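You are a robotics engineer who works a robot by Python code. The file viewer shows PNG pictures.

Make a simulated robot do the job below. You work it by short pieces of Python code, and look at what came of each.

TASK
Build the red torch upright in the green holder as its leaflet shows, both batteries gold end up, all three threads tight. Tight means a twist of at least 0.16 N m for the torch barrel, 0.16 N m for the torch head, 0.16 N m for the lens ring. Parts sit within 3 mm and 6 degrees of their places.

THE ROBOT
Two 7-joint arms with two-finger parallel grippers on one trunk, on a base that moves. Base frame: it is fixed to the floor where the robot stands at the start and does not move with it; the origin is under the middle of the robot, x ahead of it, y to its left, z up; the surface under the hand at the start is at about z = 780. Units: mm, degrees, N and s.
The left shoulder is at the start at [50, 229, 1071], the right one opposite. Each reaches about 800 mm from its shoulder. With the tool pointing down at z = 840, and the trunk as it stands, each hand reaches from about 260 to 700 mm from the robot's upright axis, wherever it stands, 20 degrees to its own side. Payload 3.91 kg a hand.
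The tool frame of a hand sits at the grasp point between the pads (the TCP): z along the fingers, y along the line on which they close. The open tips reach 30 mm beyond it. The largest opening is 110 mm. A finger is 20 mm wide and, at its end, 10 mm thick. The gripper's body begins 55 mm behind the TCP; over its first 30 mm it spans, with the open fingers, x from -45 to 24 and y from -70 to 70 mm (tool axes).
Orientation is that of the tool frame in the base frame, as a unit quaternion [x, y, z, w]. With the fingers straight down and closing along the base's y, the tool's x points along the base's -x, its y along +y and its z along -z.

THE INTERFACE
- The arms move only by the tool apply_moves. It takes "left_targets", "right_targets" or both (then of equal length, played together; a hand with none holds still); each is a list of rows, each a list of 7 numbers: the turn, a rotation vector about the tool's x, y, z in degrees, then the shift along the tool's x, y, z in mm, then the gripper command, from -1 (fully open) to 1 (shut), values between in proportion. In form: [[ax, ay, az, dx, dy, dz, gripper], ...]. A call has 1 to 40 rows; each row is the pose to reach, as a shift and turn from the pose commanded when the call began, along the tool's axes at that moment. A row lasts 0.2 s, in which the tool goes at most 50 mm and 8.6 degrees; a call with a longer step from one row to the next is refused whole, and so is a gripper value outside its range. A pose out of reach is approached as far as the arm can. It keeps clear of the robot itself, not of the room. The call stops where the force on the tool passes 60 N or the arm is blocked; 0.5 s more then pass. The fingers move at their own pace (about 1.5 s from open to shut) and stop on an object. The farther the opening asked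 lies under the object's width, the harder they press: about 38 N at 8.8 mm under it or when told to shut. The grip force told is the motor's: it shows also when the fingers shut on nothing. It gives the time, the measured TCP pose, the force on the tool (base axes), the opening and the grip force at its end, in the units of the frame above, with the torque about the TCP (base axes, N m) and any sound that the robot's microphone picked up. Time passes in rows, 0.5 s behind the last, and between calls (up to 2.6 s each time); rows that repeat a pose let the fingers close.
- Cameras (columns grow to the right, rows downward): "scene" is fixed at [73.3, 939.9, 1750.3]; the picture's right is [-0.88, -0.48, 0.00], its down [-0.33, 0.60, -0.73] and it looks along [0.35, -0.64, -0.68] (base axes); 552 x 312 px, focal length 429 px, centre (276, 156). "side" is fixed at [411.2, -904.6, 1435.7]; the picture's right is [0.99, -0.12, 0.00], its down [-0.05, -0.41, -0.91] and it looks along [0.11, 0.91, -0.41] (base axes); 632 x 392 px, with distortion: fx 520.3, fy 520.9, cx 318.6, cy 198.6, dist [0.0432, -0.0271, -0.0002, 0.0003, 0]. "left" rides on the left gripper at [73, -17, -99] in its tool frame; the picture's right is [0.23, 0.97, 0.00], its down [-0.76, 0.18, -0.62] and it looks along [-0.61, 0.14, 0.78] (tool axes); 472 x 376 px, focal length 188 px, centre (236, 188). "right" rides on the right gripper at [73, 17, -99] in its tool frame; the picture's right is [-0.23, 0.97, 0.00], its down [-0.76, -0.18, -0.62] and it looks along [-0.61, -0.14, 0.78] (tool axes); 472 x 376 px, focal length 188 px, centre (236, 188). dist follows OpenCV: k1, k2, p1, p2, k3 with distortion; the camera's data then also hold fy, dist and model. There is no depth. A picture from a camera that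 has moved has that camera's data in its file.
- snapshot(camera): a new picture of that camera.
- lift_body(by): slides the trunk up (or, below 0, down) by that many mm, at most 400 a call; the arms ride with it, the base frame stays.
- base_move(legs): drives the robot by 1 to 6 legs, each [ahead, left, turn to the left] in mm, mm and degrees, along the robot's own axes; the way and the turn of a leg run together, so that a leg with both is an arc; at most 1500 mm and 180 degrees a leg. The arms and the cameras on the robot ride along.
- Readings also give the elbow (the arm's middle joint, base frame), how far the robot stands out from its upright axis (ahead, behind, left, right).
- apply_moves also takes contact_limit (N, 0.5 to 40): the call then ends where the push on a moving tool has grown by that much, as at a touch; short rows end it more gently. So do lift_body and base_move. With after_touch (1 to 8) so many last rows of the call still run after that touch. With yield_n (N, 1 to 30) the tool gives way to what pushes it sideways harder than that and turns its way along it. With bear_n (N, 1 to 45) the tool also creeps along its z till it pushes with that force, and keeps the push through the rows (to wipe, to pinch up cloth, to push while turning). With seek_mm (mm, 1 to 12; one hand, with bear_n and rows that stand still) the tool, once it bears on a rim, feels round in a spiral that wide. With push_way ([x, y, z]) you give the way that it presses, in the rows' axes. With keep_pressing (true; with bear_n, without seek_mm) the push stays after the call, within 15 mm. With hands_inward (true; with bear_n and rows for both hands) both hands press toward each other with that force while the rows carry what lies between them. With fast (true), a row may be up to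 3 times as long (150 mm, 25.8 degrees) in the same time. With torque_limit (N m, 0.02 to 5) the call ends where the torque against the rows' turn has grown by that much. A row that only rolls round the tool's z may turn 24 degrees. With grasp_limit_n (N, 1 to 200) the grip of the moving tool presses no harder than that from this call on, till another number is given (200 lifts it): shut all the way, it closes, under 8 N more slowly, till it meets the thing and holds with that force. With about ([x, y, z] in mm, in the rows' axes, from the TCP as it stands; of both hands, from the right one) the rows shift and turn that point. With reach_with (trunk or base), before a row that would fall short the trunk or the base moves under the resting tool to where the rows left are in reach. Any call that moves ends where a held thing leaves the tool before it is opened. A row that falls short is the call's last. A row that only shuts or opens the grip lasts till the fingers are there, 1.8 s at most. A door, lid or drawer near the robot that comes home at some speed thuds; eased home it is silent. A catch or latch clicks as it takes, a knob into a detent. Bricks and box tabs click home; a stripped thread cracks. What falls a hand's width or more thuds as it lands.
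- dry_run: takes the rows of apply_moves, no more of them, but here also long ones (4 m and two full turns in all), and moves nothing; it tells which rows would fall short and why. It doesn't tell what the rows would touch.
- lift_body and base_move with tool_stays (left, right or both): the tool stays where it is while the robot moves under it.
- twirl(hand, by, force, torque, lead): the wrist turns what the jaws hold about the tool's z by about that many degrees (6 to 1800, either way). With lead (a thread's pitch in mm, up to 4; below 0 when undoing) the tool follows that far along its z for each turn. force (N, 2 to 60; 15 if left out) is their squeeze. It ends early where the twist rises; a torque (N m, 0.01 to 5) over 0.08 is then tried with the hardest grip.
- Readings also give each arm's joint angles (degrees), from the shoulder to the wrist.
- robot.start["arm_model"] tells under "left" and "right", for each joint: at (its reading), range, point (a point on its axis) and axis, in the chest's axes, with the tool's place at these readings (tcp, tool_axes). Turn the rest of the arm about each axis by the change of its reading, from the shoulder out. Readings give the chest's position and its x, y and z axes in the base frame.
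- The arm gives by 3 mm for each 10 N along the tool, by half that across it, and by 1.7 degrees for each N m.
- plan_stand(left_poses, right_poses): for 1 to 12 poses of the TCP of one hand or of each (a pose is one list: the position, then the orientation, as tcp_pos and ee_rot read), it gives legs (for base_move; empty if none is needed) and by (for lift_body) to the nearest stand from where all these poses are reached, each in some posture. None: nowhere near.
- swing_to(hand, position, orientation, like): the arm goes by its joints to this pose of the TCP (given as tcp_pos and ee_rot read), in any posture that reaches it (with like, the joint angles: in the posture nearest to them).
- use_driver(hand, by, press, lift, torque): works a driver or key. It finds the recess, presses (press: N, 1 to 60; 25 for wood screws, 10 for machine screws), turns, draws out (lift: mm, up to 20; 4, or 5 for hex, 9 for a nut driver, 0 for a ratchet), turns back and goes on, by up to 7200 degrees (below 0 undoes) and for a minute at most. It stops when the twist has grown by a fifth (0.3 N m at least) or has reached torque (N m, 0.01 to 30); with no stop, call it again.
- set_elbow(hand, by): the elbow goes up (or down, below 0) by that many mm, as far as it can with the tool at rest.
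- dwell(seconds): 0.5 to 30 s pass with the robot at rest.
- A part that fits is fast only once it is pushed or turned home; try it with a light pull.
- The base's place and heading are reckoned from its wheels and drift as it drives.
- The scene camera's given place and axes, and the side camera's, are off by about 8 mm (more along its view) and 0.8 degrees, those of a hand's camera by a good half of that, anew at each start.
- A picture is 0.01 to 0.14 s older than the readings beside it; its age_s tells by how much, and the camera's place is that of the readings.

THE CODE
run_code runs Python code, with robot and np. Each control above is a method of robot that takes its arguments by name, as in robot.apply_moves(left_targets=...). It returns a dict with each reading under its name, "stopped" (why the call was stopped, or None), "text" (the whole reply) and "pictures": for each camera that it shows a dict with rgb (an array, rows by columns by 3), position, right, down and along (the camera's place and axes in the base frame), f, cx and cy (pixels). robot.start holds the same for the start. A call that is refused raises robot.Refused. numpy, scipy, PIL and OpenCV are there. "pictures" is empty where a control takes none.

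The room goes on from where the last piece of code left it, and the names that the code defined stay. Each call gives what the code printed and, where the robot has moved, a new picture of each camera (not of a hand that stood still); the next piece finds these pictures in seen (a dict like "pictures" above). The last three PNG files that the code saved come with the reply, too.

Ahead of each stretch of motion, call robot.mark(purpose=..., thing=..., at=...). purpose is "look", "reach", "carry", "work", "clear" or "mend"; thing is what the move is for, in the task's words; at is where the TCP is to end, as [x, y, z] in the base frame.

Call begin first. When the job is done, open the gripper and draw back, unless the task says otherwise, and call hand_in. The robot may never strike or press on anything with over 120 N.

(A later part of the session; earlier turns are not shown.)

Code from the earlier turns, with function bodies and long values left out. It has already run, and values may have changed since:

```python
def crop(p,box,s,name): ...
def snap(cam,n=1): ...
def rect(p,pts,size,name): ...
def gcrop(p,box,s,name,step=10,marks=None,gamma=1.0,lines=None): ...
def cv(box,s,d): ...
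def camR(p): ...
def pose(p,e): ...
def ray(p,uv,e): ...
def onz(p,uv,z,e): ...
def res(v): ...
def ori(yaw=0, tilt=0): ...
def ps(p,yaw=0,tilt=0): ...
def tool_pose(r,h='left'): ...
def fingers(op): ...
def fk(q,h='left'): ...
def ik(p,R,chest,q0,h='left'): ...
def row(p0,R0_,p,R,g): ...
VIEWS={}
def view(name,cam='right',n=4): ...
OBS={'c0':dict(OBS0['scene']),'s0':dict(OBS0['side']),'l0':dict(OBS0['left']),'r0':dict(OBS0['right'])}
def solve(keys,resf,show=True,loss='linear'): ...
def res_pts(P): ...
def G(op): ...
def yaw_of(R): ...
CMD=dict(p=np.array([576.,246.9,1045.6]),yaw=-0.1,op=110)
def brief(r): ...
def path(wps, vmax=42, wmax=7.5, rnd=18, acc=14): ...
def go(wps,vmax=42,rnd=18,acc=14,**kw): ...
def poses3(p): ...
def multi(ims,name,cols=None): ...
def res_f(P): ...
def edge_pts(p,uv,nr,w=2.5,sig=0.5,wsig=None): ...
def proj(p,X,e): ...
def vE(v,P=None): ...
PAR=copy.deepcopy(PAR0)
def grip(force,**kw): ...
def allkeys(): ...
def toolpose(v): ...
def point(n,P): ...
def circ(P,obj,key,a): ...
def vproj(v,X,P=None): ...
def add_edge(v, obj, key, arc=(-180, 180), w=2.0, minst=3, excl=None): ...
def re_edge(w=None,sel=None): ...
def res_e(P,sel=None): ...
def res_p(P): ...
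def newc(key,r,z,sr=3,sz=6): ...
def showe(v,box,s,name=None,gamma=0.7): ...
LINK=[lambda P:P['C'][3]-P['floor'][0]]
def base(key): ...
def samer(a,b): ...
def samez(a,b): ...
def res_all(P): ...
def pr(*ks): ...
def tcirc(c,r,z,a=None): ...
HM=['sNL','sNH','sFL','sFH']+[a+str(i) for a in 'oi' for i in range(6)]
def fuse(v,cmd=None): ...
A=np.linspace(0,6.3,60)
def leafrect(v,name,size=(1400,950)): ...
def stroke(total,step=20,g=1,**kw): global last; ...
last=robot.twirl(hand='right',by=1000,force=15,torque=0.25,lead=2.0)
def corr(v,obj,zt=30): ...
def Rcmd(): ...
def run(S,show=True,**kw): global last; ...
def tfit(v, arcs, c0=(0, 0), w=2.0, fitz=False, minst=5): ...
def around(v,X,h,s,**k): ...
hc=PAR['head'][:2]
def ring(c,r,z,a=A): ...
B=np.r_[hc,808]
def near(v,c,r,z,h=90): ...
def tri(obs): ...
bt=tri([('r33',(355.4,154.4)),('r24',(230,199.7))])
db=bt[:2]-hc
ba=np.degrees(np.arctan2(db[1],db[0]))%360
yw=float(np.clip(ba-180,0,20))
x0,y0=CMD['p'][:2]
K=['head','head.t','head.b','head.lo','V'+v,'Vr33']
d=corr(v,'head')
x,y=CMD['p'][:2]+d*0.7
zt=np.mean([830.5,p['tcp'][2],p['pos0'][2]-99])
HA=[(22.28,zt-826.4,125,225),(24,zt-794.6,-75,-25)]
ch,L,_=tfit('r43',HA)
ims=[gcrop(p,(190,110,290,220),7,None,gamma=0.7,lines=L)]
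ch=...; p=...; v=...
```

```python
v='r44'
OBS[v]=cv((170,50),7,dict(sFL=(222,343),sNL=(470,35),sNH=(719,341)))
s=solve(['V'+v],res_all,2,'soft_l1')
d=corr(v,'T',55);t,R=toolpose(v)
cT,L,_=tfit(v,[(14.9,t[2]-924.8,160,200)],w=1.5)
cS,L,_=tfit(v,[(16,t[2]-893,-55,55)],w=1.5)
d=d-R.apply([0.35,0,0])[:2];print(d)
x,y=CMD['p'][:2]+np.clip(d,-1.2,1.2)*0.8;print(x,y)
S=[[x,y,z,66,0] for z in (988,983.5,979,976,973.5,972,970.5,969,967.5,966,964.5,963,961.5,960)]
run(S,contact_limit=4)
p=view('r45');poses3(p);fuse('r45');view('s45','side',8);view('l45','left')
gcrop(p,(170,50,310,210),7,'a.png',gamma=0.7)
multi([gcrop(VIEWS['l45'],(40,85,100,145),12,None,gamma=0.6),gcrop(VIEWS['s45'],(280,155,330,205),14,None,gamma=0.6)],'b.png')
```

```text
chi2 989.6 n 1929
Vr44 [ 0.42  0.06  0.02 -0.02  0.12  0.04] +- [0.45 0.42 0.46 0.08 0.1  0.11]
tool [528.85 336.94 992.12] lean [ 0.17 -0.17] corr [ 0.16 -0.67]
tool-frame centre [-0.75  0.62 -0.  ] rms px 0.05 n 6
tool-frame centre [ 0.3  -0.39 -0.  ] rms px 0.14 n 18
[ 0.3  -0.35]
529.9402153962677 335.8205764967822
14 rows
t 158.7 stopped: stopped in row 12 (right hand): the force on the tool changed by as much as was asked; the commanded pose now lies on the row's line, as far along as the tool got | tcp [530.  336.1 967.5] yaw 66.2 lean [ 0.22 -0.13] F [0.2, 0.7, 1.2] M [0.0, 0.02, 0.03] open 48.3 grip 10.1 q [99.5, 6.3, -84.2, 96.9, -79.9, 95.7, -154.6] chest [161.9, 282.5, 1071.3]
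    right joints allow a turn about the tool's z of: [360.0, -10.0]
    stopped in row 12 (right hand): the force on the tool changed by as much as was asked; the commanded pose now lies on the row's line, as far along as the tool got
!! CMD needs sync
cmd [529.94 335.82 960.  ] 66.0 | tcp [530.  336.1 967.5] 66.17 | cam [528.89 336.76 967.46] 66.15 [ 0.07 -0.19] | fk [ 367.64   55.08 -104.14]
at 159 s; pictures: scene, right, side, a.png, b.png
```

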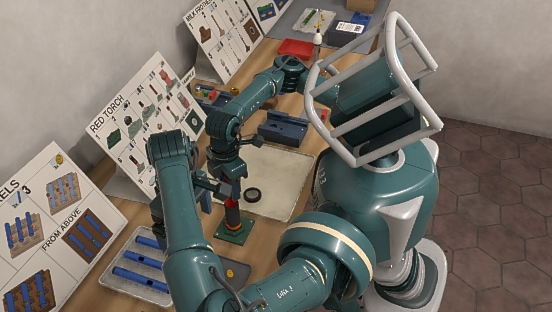

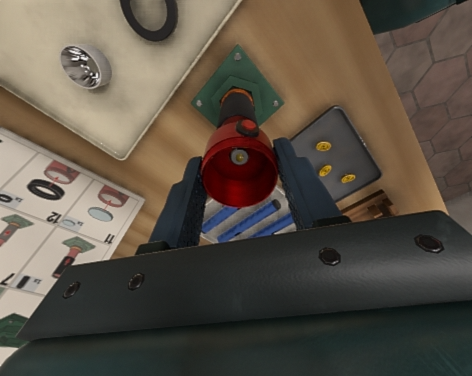

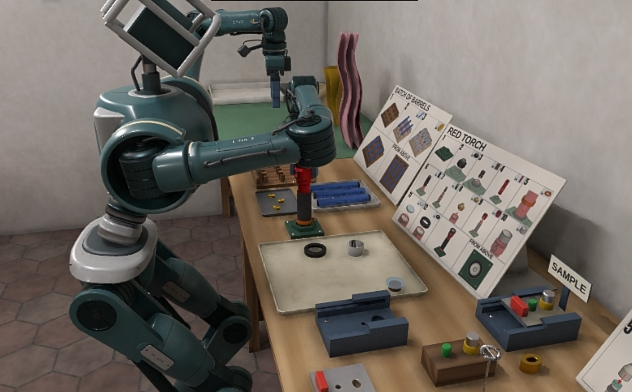

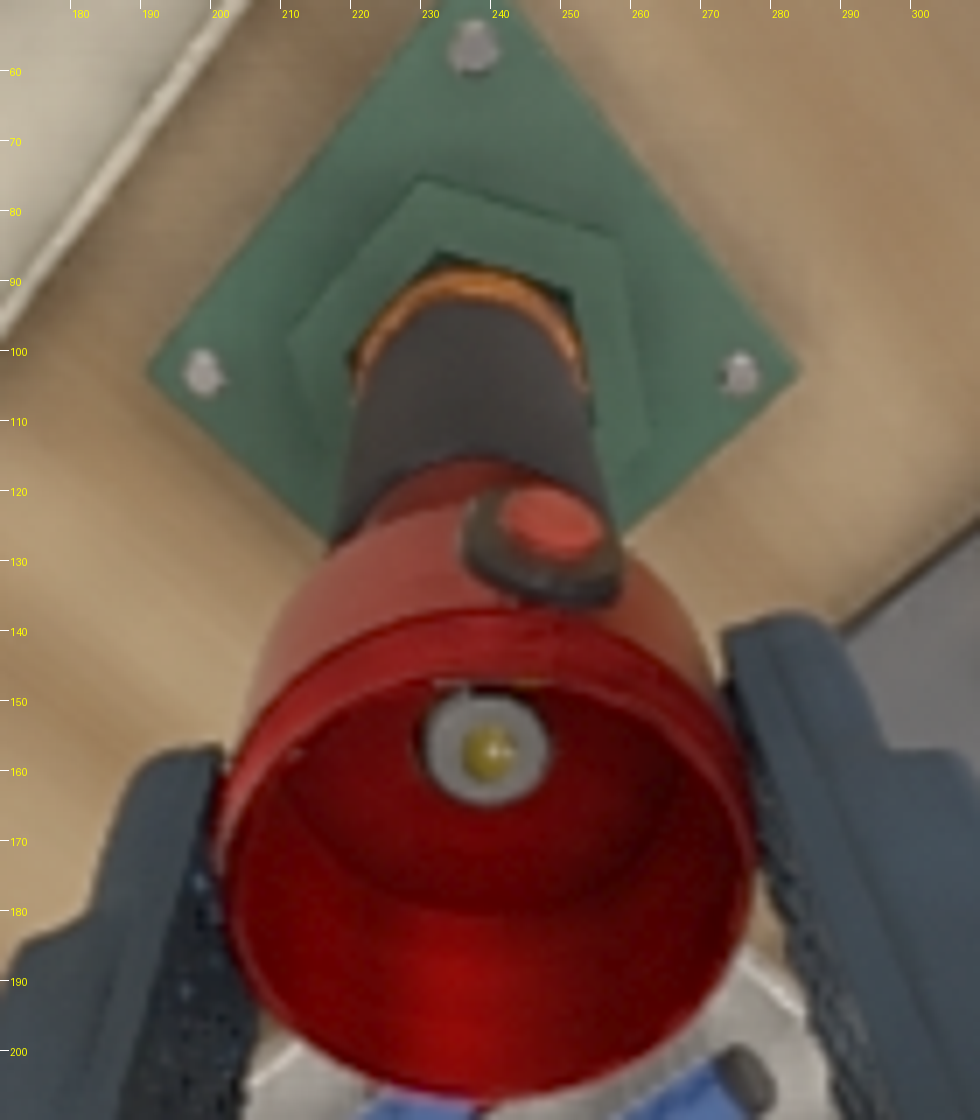

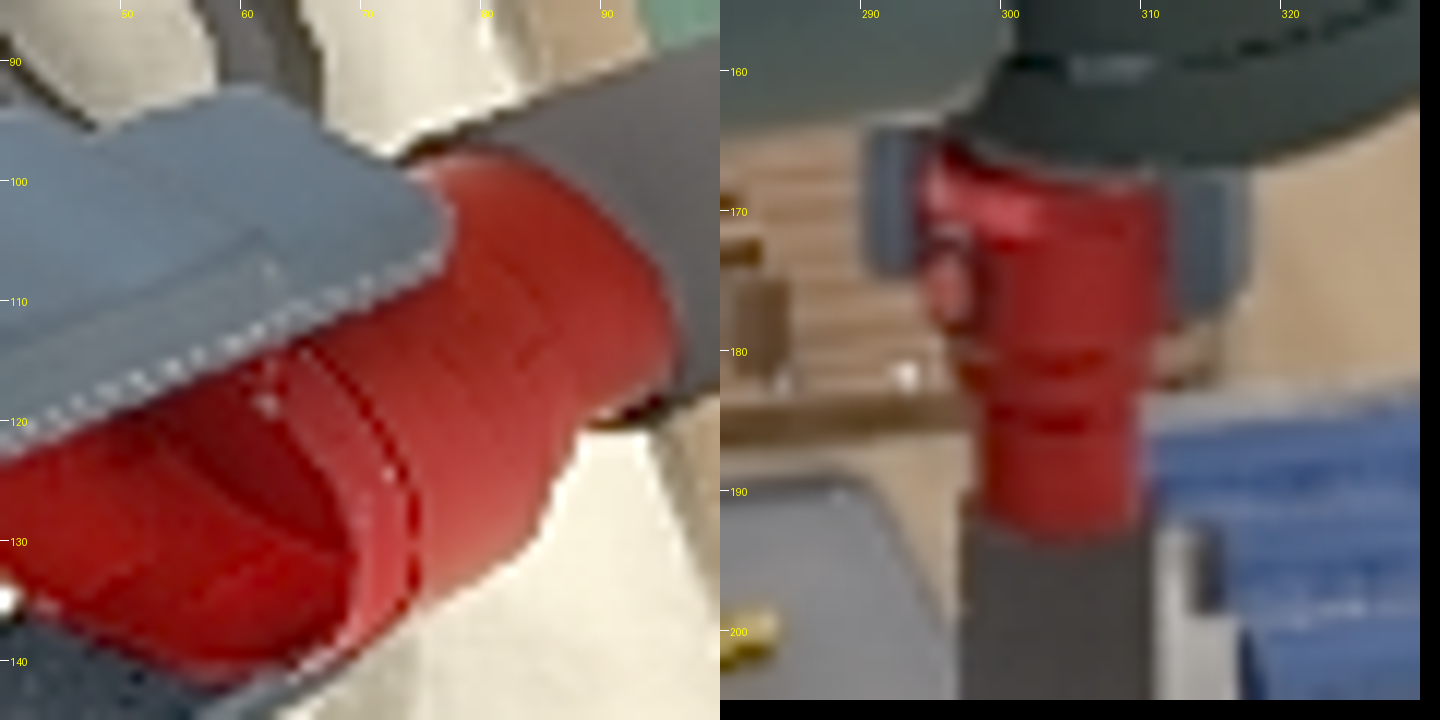

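```python
robot.mark(purpose='work',thing='torch head',at=[529.3,336.1,963])
stroke(320,bear_n=3,torque_limit=0.12)
def look(n,box=(170,50,310,220)):
    p=view('r%d'%n);poses3(p);fuse('r%d'%n);view('s%d'%n,'side',8);view('l%d'%n,'left')
    multi([gcrop(p,box,4.2,None,gamma=0.7),gcrop(VIEWS['l%d'%n],(15,85,100,160),7,None,gamma=0.6),gcrop(VIEWS['s%d'%n],(280,155,330,235),9,None,gamma=0.6)],'b.png')
look(46)
```

```text
t 162.4 stopped: None | tcp [530.2 336.8 966.2] yaw 105.7 lean [0. 0.] F [0.1, 0.7, 2.4] M [-0.06, -0.02, 0.04] open 48.3 grip 10.4 q [122.4, 4.0, -107.9, 97.1, -58.4, 73.2, 157.3] chest [161.8, 282.5, 1071.3]
    right joints allow a turn about the tool's z of: [50.0, -330.0]
cmd [529.94 335.82 960.  ] 66.0 | tcp [530.2 336.8 966.2] 105.69 | cam [528.81 335.69 966.03] 105.76 [ 0.1  -0.05] | fk [ 367.49   54.69 -105.27]
at 162 s; pictures: scene, right, side, b.png
```

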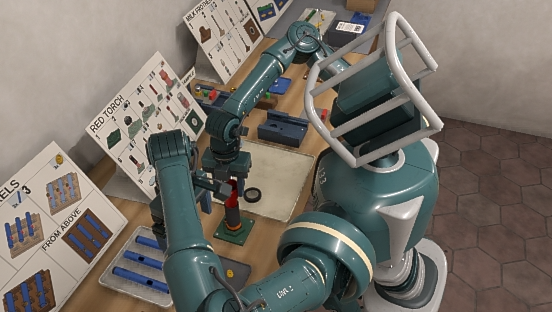

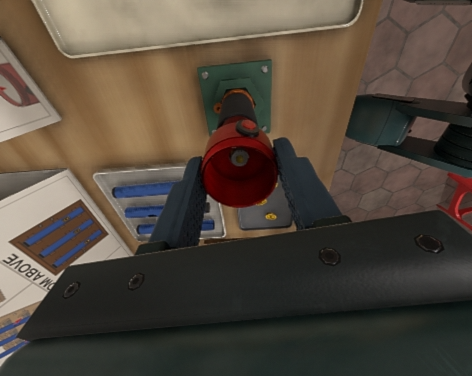

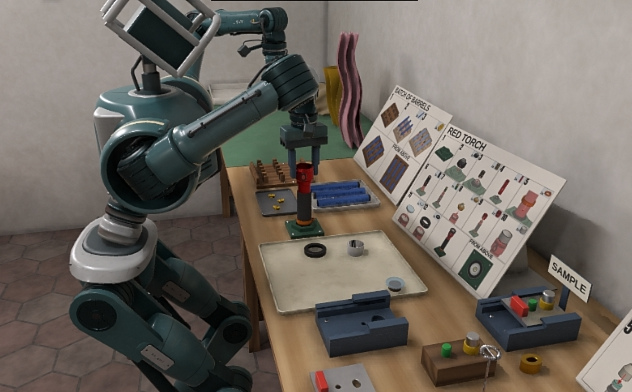

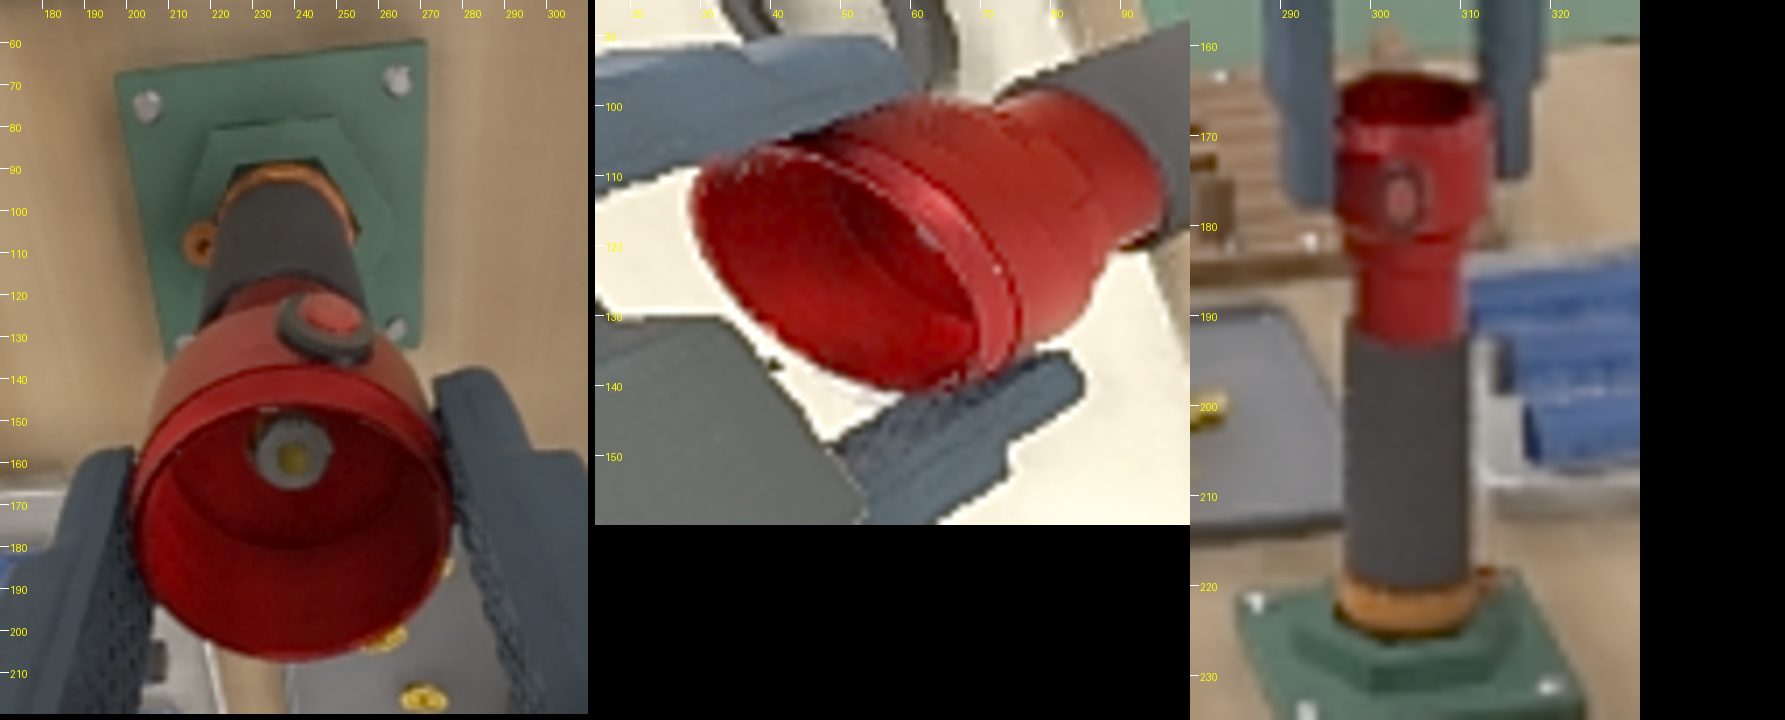

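```python
def rewind(back,op,force,show=False):
    global last
    n=int(np.ceil(back/23.5))
    rows=[[0,0,0,0,0,0,G(op)]]+[[0,0,float(-back*(i+1)/n),0,0,0,G(op)] for i in range(n)]+[[0,0,float(-back),0,0,0,1]]
    last=robot.apply_moves(right_targets=rows,grasp_limit_n=force);brief(last);return last
def screw(total,step=20,pitch=1.5,**kw):
    global last
    n=int(np.ceil(abs(total)/step))
    rows=[[0,0,float(total*(i+1)/n),0,0,float(pitch*total*(i+1)/n/360),1] for i in range(n)]
    last=robot.apply_moves(right_targets=rows,**kw);brief(last);return last
rewind(300,64,10)
if not last['stopped'] and 47<last['right_opening']<49.5:
    screw(275,torque_limit=0.12)
look(47)
```

```text
t 167.2 stopped: None | tcp [530.5 337.3 965.9] yaw 46.1 lean [ 0.15 -0.06] F [0.0, 0.0, 3.4] M [-0.04, 0.01, -0.01] open 47.8 grip 11.0 q [98.1, 6.2, -83.0, 97.0, -81.2, 96.7, -134.3] chest [161.8, 282.5, 1071.3]
    right joints allow a turn about the tool's z of: [350.0, -30.0]
t 170.5 stopped: None | tcp [529.1 336.9 965.1] yaw 131.0 lean [-0.05 -0.1 ] F [-1.3, 0.1, 0.1] M [-0.05, 0.14, 0.05] open 47.7 grip 10.7 q [118.2, 5.0, -103.9, 96.9, -62.7, 77.0, 134.1] chest [161.9, 282.5, 1071.3]
    right joints allow a turn about the tool's z of: [80.0, -310.0]
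cmd [529.94 335.82 960.  ] 66.0 | tcp [529.1 336.9 965.1] 130.97 | cam [529.53 336.31 963.25] 131.07 [-0.02 -0.23] | fk [ 368.14   54.71 -106.73]
at 170 s; pictures: scene, right, side, b.png
```

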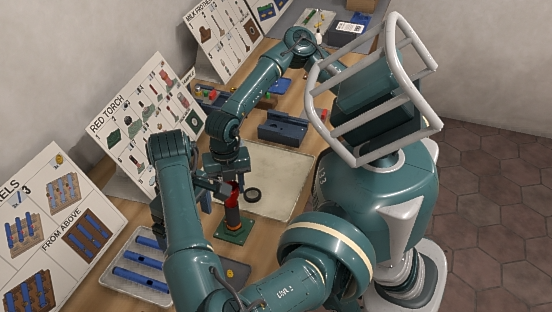

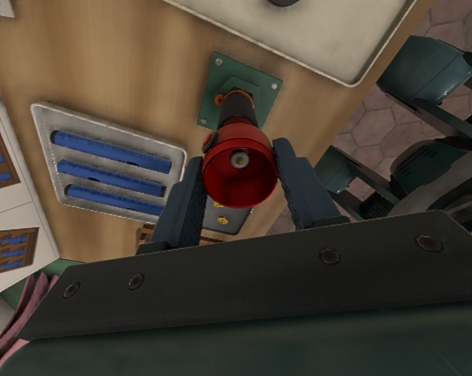

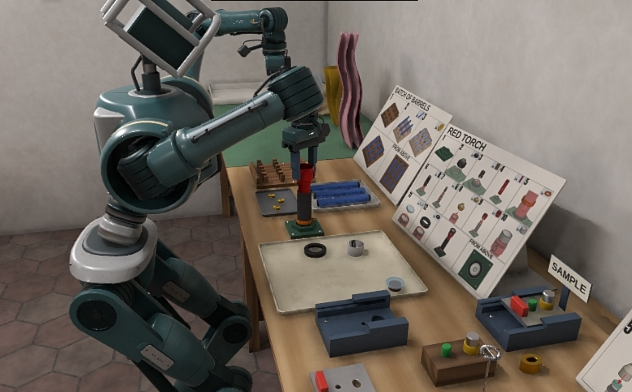

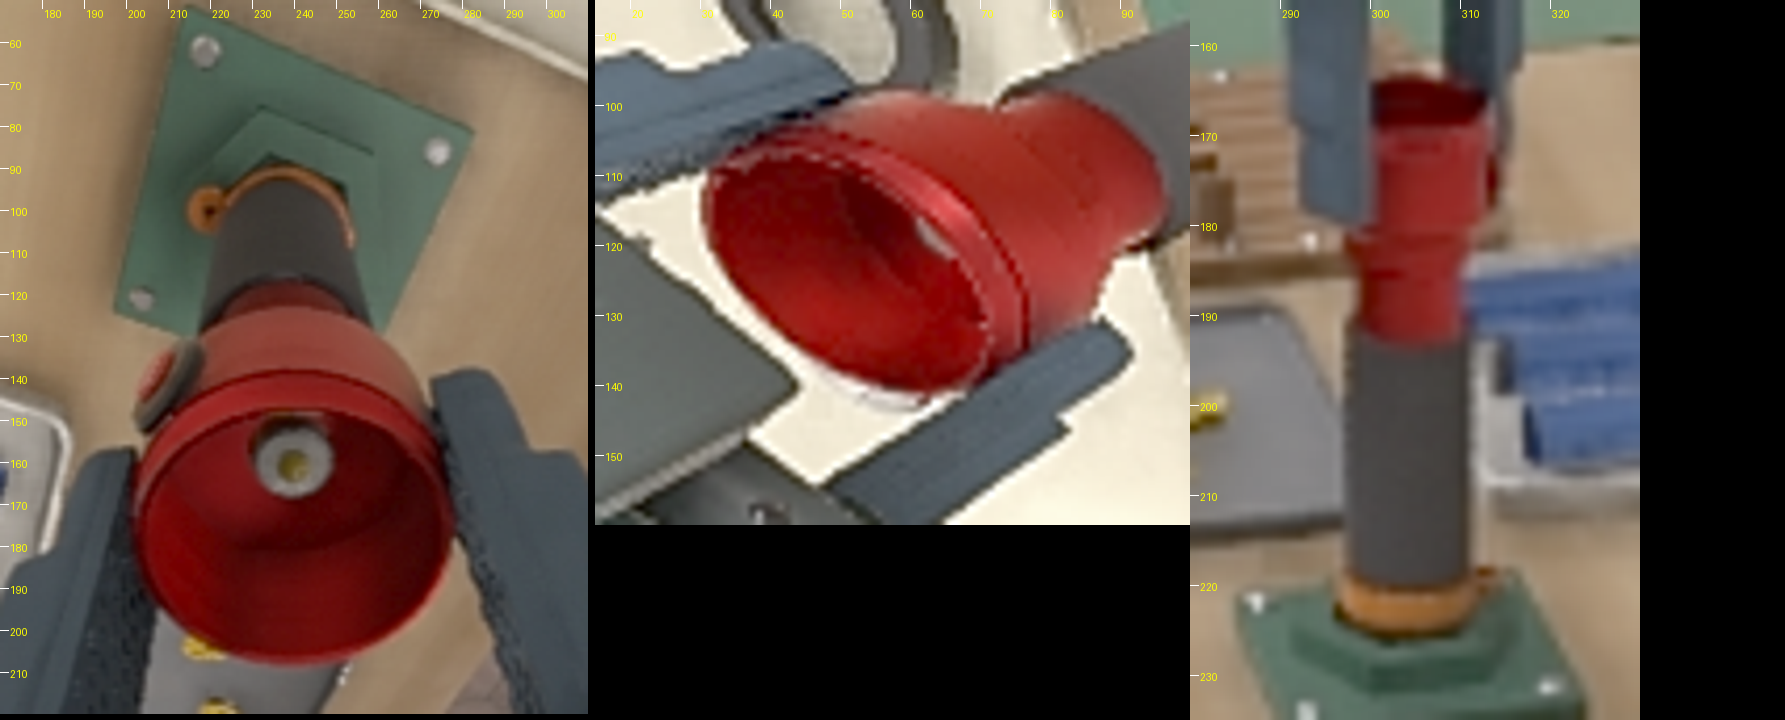

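```python
rewind(250,64,10)
if not last['stopped'] and 47<last['right_opening']<49.5:
    screw(250,step=18,torque_limit=0.12)
look(48)
```

```text
t 175.0 stopped: None | tcp [529.2 336.7 965.2] yaw 20.8 lean [-0.15  0.2 ] F [-0.4, 0.4, 0.3] M [0.04, -0.02, 0.07] open 47.8 grip 8.3 q [98.6, 6.5, -83.7, 97.0, -80.4, 96.0, -109.3] chest [161.9, 282.5, 1070.5]
    right joints allow a turn about the tool's z of: [330.0, -60.0]
t 178.3 stopped: None | tcp [528.9 335.5 963.7] yaw 130.7 lean [-0.1   0.05] F [-0.9, -0.1, 0.4] M [-0.02, -0.02, 0.07] open 47.8 grip 7.9 q [117.9, 5.2, -103.7, 97.2, -63.0, 76.9, 134.6] chest [161.9, 282.5, 1070.9]
    right joints allow a turn about the tool's z of: [80.0, -310.0]
cmd [529.94 335.82 960.  ] 66.0 | tcp [528.9 335.5 963.7] 130.71 | cam [529.63 336.61 962.9 ] 130.63 [0.04 0.02] | fk [ 367.39   54.63 -107.68]
at 178 s; pictures: scene, side, b.png
```

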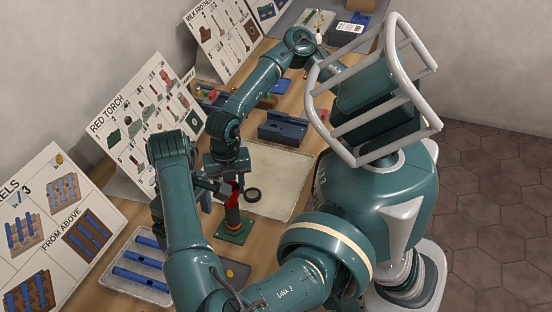

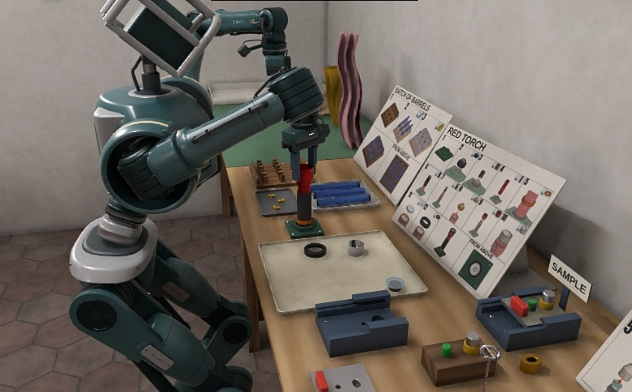

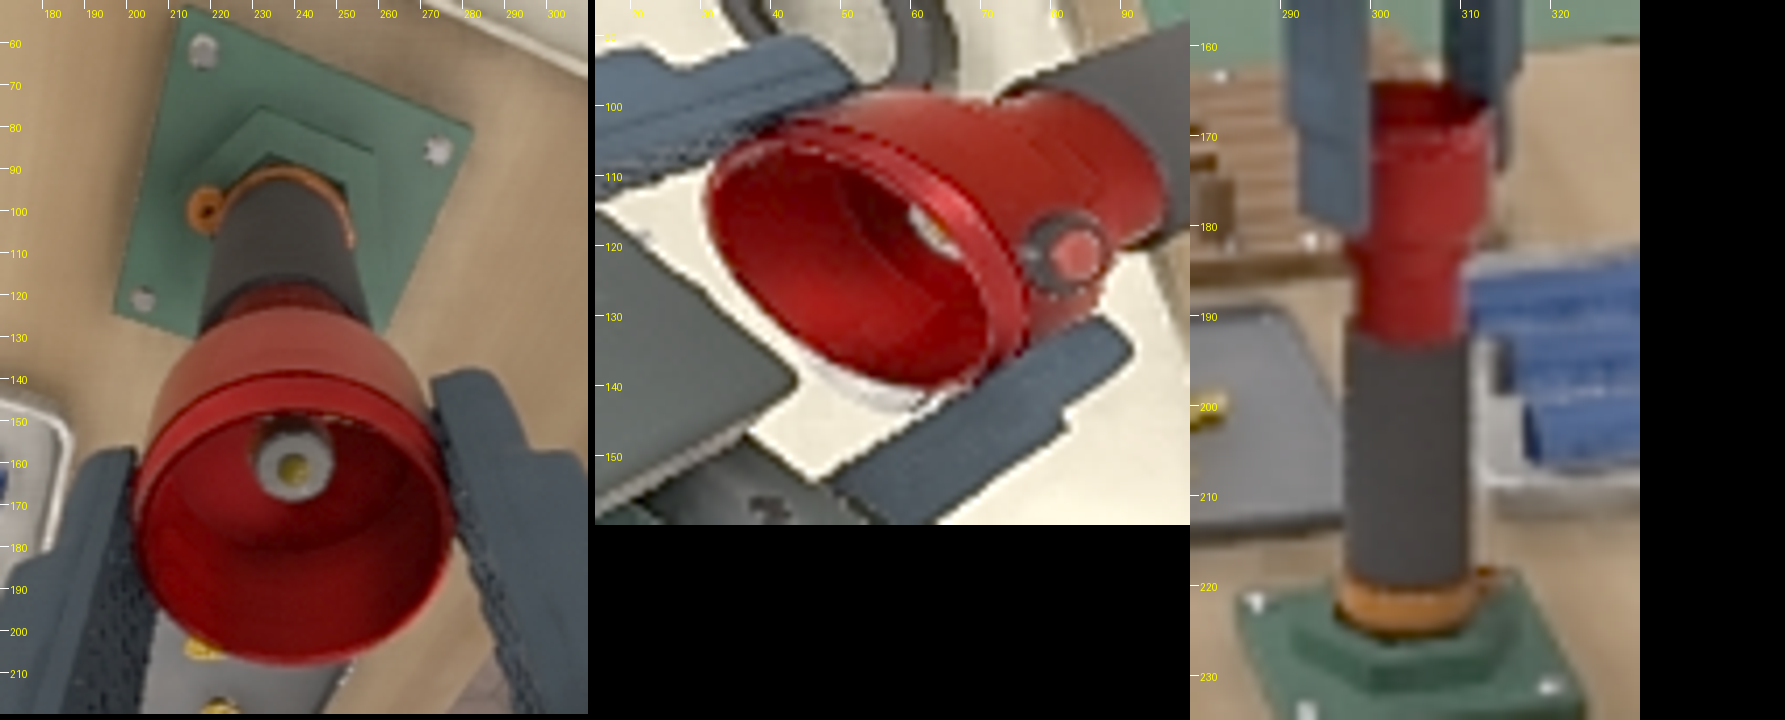

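```python
rewind(295,64,12)
if not last['stopped'] and 47<last['right_opening']<49.5:
    screw(290,step=12,torque_limit=0.11)
look(49)
```

```text
t 183.3 stopped: None | tcp [529.3 335.6 963.6] yaw 65.7 lean [0.29 0.19] F [0.4, 0.5, 0.3] M [-0.04, -0.01, 0.0] open 47.9 grip 11.0 q [96.8, 6.4, -82.1, 97.3, -82.3, 97.4, -153.9] chest [161.9, 282.5, 1071.4]
    right joints allow a turn about the tool's z of: [360.0, -10.0]
t 187.8 stopped: stopped in row 21 (right hand): the torque grew by the amount asked; the commanded pose is now the measured one | tcp [529.6 336.4 963.1] yaw -154.5 lean [0.09 0.14] F [0.2, 1.1, 0.9] M [0.01, 0.01, -0.11] open 47.9 grip 9.6 q [109.2, 6.6, -95.0, 97.3, -71.5, 84.9, 63.3] chest [161.9, 282.5, 1071.1]
    right joints allow a turn about the tool's z of: [150.0, -230.0]
    stopped in row 21 (right hand): the torque grew by the amount asked; the commanded pose is now the measured one
cmd [529.94 335.82 960.  ] 66.0 | tcp [529.6 336.4 963.1] -154.46 | cam [530.24 337.7  961.23] -154.35 [0.17 0.16] | fk [ 367.9    54.89 -109.03]
at 188 s; pictures: scene, right, side, b.png
```

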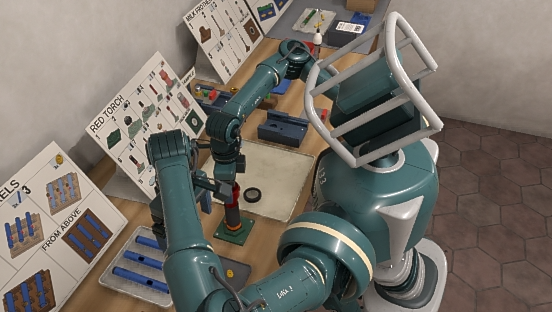

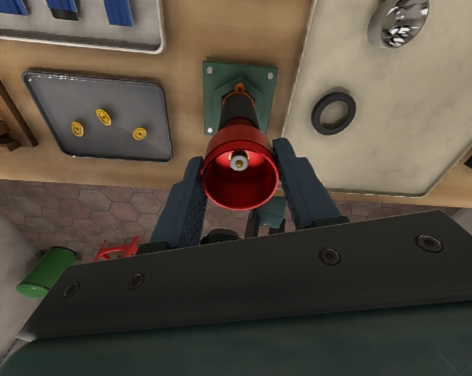

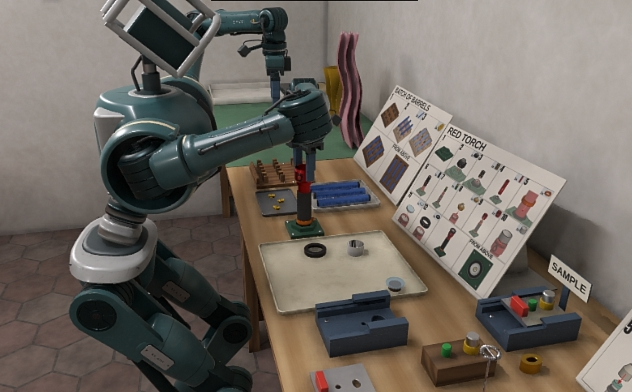

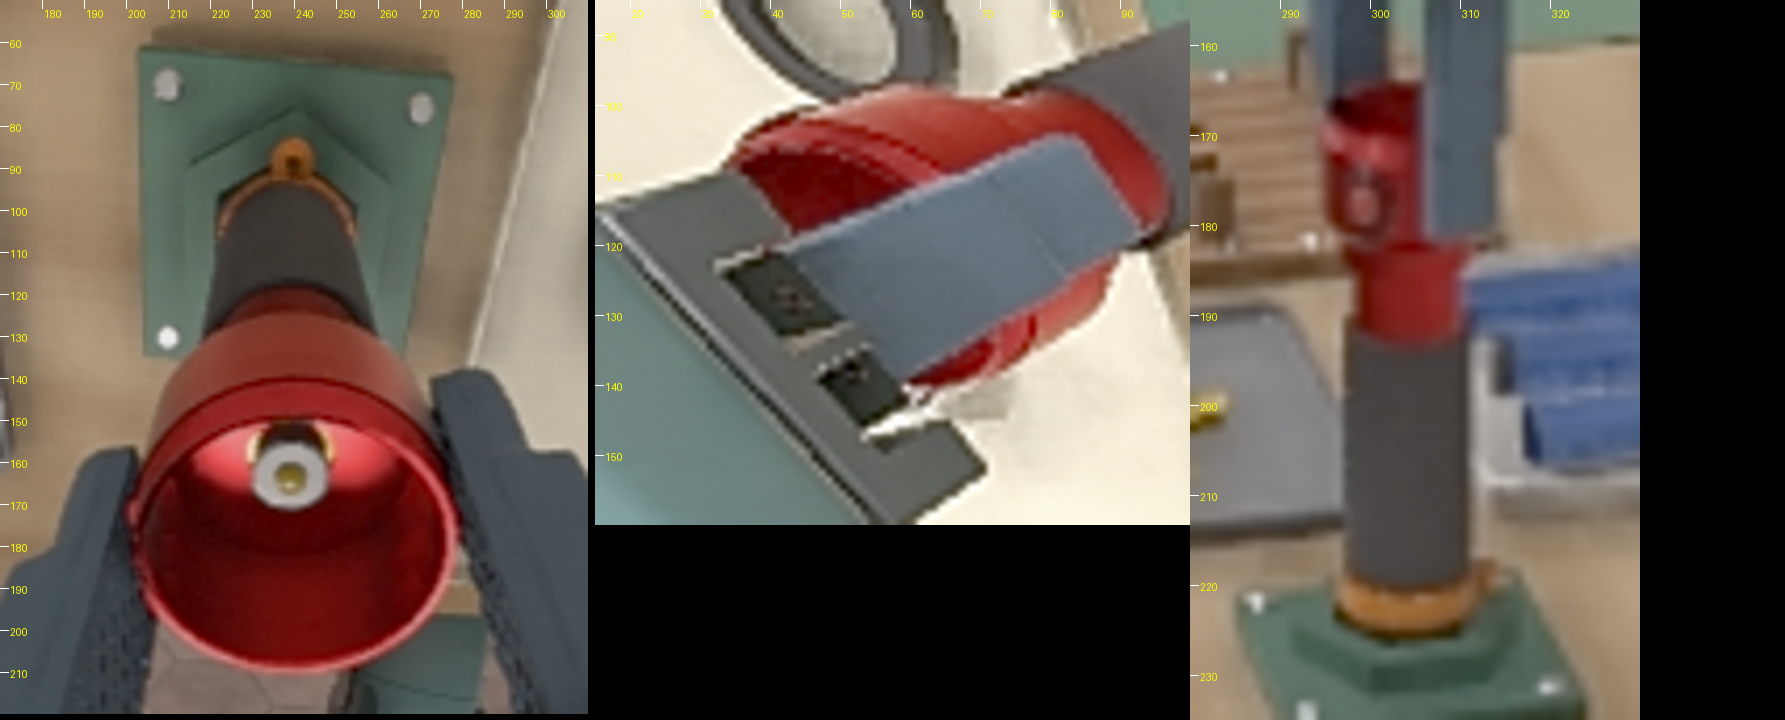

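```python
screw(8,step=2,grasp_limit_n=16,torque_limit=0.45)
print(last['text'])
```

```text
t 188.9 stopped: None | tcp [529.6 336.4 963.1] yaw -161.7 lean [0.19 0.26] F [-0.1, -0.8, 0.2] M [-0.05, -0.03, 0.27] open 47.6 grip 14.4 q [109.8, 6.6, -95.6, 97.3, -71.0, 84.4, 70.4] chest [161.9, 282.5, 1071.1]
    right joints allow a turn about the tool's z of: [140.0, -240.0]
time_s: 188.9
left_tcp_pos: [469.5, 561.4, 1102.1]
left_ee_rot: [0.002, 1.0, 0.001, 0.0]
left_force: [0.3, 1.4, 0.0]
left_moment: [-0.01, -0.03, 0.02]
left_opening: 110.0
left_finger_force: 0.1
left_joint angles: [-7.6, 123.1, 39.1, 119.3, -47.1, 95.9, -134.5]
left_elbow: [252.6, 765.1, 1247.0]
right_tcp_pos: [529.6, 336.4, 963.1]
right_ee_rot: [0.987, 0.159, 0.002, -0.002]
right_force: [-0.1, -0.8, 0.2]
right_moment: [-0.05, -0.03, 0.27]
right_opening: 47.6
right_finger_force: 14.4
right_joint angles: [109.8, 6.6, -95.6, 97.3, -71.0, 84.4, 70.4]
right_elbow: [503.8, 38.2, 1173.1]
right joints allow a turn about the tool's z of: [140.0, -240.0]
trunk travel left (down, up): [-291.0, 212.0]
robot x, y, heading: [159.0, 278.0, -0.2]
stands out: [468.0, 295.0, 556.0, 295.0]
chest position: [161.9, 282.5, 1071.1]
chest axes: [[1.0, -0.0022, 0.0], [0.0022, 1.0, 0.0], [0.0, 0.0, 1.0]]
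at 189 s; pictures: scene, right, side
```

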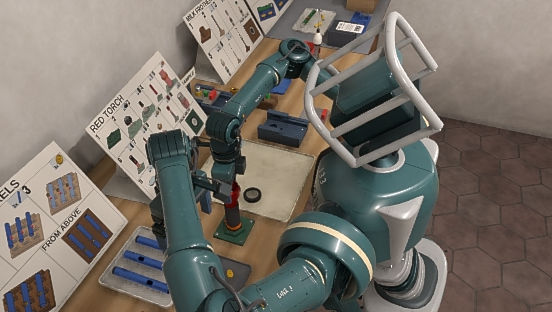

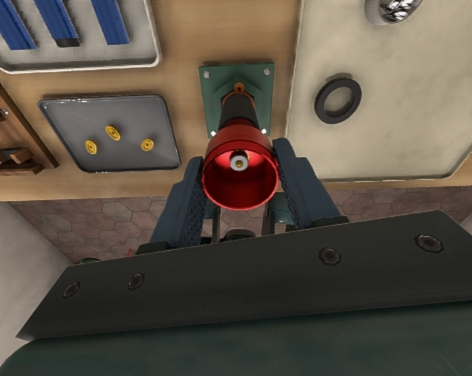

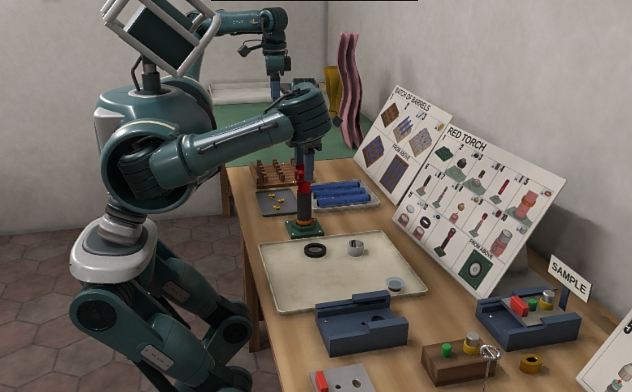

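```python
CMD.update(p=np.array([529.6,336.7,962.2]),yaw=-162.4,lean=(0.13,0.17),op=0)
robot.mark(purpose='clear',thing='torch head',at=[529.6,336.7,1020])
last=robot.apply_moves(right_targets=[[0,0,0,0,0,0,G(64)]]);brief(last);CMD['op']=64
look(50)
cH,L,_=tfit('r50',[(22.28,3,115,235),(24,34.8,-70,70)],fitz=True)
x,y=PAR['refl'][:2];print(x,y)
robot.mark(purpose='reach',thing='reflector',at=[x,y,832])
go([(529.6,336.7,1028,-162.4,64),(590,262,1005,-135,58),(x,y,915,-110,56),(x,y,853,-110,56)],rnd=12)
v='r51';p=view(v);poses3(p);fuse(v,CMD['p']);PAR['V'+v]=np.zeros(6);view('l51','left');view('s51','side',8)
B=np.r_[x,y,797]
multi([around(vv,B,h,700/(2*h),gamma=0.8,lines=[vproj(vv,ring(B,20,807.3)),near(vv,B,20,783.2)]) for vv,h in(('r51',42),('r44',36),('r15',30),('r13',35))],'a.png',2)
```

```text
t 189.4 stopped: None | tcp [529.6 336.4 963.1] yaw -162.3 lean [0.19 0.26] F [-0.4, 0.5, -1.4] M [0.0, -0.01, -0.02] open 63.5 grip 0.0 q [109.8, 6.6, -95.6, 97.3, -70.9, 84.3, 70.9] chest [161.9, 282.5, 1071.1]
    right_mean force: [0.36, -0.18, -0.14]
    right joints allow a turn about the tool's z of: [140.0, -240.0]
cmd [529.6 336.7 962.2] -162.4 | tcp [529.6 336.4 963.1] -162.28 | cam [529.77 336.19 961.78] -162.15 [0.16 0.17] | fk [ 367.95   54.74 -108.87]
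tool-frame centre [-0.69  0.01  0.92] rms px 0.26 n 43
642.1980500419623 196.69280842601643
13 rows
t 192.4 stopped: None | tcp [643.4 196.2 852.1] yaw -110.2 lean [-0.23  0.12] F [-0.7, -0.5, -0.7] M [-0.02, 0.03, -0.04] open 57.7 grip 0.0 q [93.0, 25.7, -99.4, 90.8, -87.2, 81.9, -5.4] chest [160.3, 282.6, 1072.5]
    right joints allow a turn about the tool's z of: [180.0, -160.0]
cmd [642.2  196.69 853.  ] -110.0 | tcp [643.4 196.2 852.1] -110.20 | cam [642.94 195.91 850.65] -110.06 [-0.14  0.14] | fk [ 482.17  -85.36 -219.74]
at 192 s; pictures: scene, right, side, b.png, a.png
```

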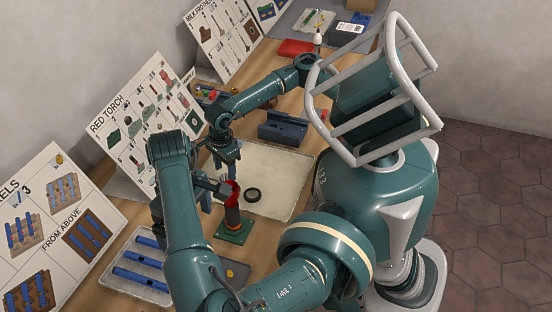

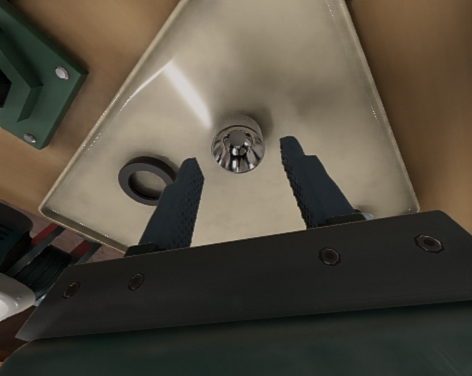

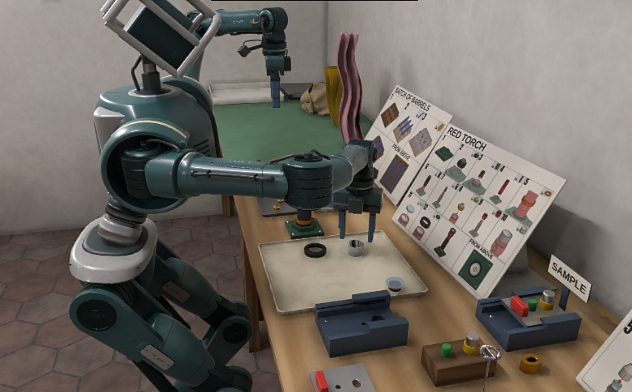

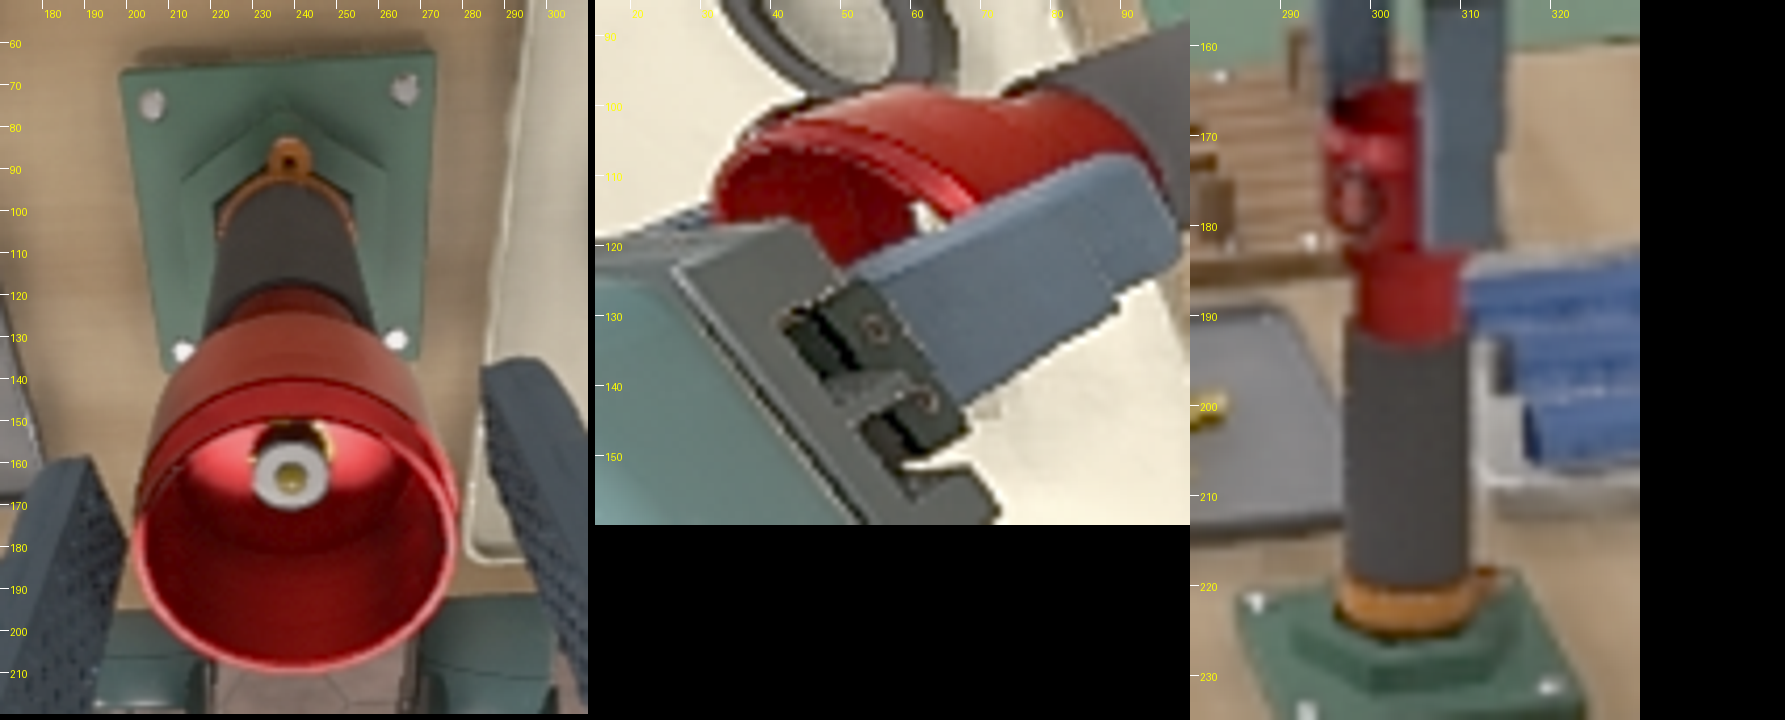

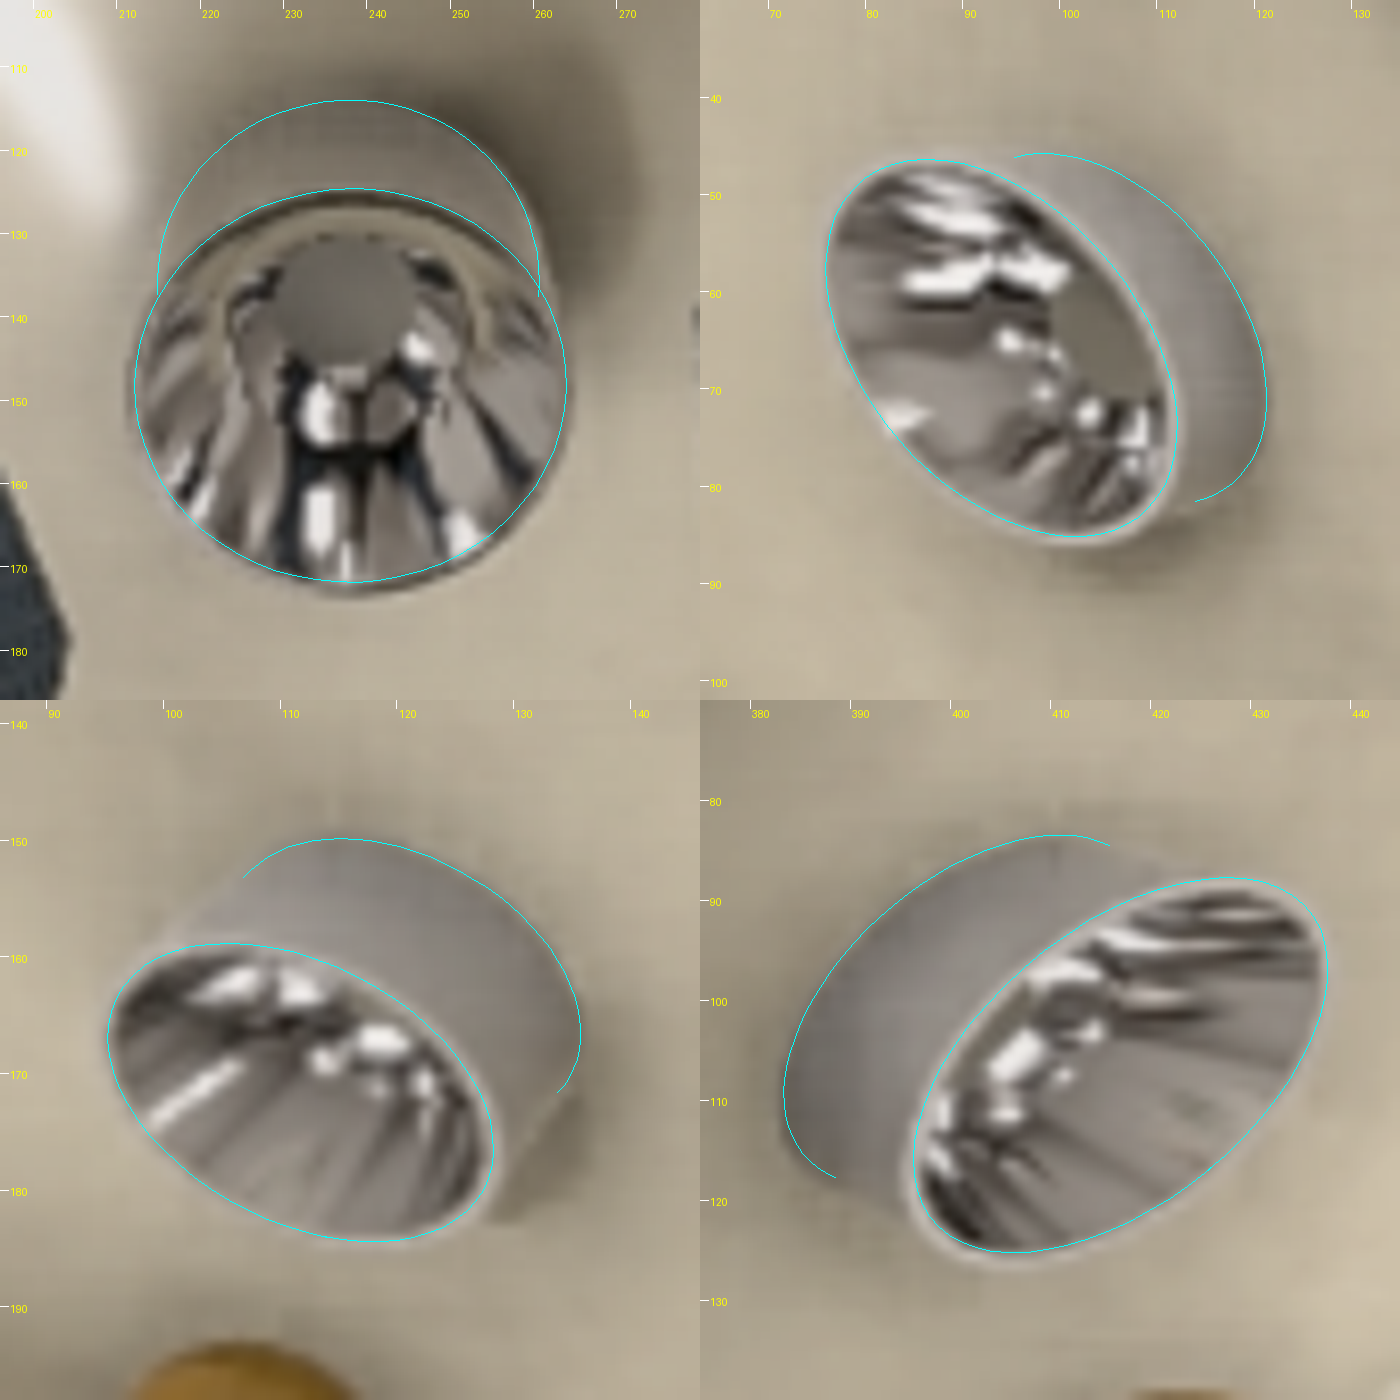

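```python
fuse('r51',[642.2+.5,196.7-.3,852.2])
newc('refl.t',20.3,808);newc('refl.b',20.3,783.2);base('refl.b');samer('refl.t','refl.b')
add_edge('r51','refl','refl.t',(100,260),w=2,minst=5)
for vv in('r44','r15','r13'): add_edge(vv,'refl','refl.b',(-70,70),minst=3)
add_edge('r51','refl','refl.b',(-70,70),minst=3)
OBS['r50']=cv((170,50),4.2,dict(sFH=(153,104),sFL=(405,89),sNH=(183,352),sNL=(396,341)));PAR['Vr50']=np.zeros(6)
PAR['U']=np.array([529.2,336.2]);newc('U.t',22.28,958.8);newc('U.lo',24,927);samer('U.t','head.t');samer('U.lo','head.lo');LINK.append(lambda P:(P['U.t'][1]-P['U.lo'][1])-(P['head.t'][1]-P['head.lo'][1]))
add_edge('r50','U','U.t',(115,235),minst=8);add_edge('r50','U','U.lo',(-70,70),minst=6)
K=['refl','refl.t','refl.b','Vr51','Vr50','U','U.t','U.lo']
solve(K,res_all,0,'soft_l1');re_edge(1.3,lambda k:k[1] in('refl','U'));solve(K,res_all,2,'soft_l1')
d=corr('r51','refl');corr('r50','U',3)
multi([showe('r51',(195,100,285,190),8),showe('r50',(190,115,290,215),7.2)],'a.png')
```

```text
chi2 1109.5 n 2092
refl [642.36 196.49 807.7 ] +- [0.17 0.11 0.43]
refl.t [ 20.4  807.26] +- [0.16 0.61]
refl.b [ 20.45 783.24] +- [0.13 0.1 ]
Vr51 [-0.38 -0.14 -0.26  0.04 -0.01  0.02] +- [0.32 0.35 0.5  0.1  0.1  0.12]
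Vr50 [-0.05  0.13  0.39 -0.04  0.02 -0.02] +- [0.39 0.42 0.49 0.09 0.09 0.11]
U [528.75 336.  ] +- [0.36 0.28]
U.t [ 22.24 958.48] +- [0.1  0.57]
U.lo [ 24.03 926.72] +- [0.1  0.59]
tool [642.87 196.66 851.72] lean [-0.11  0.17] corr [-0.44 -0.26]
tool [529.28 336.27 962.27] lean [0.11 0.16] corr [-0.54 -0.28]
at 192 s; pictures: a.png
```

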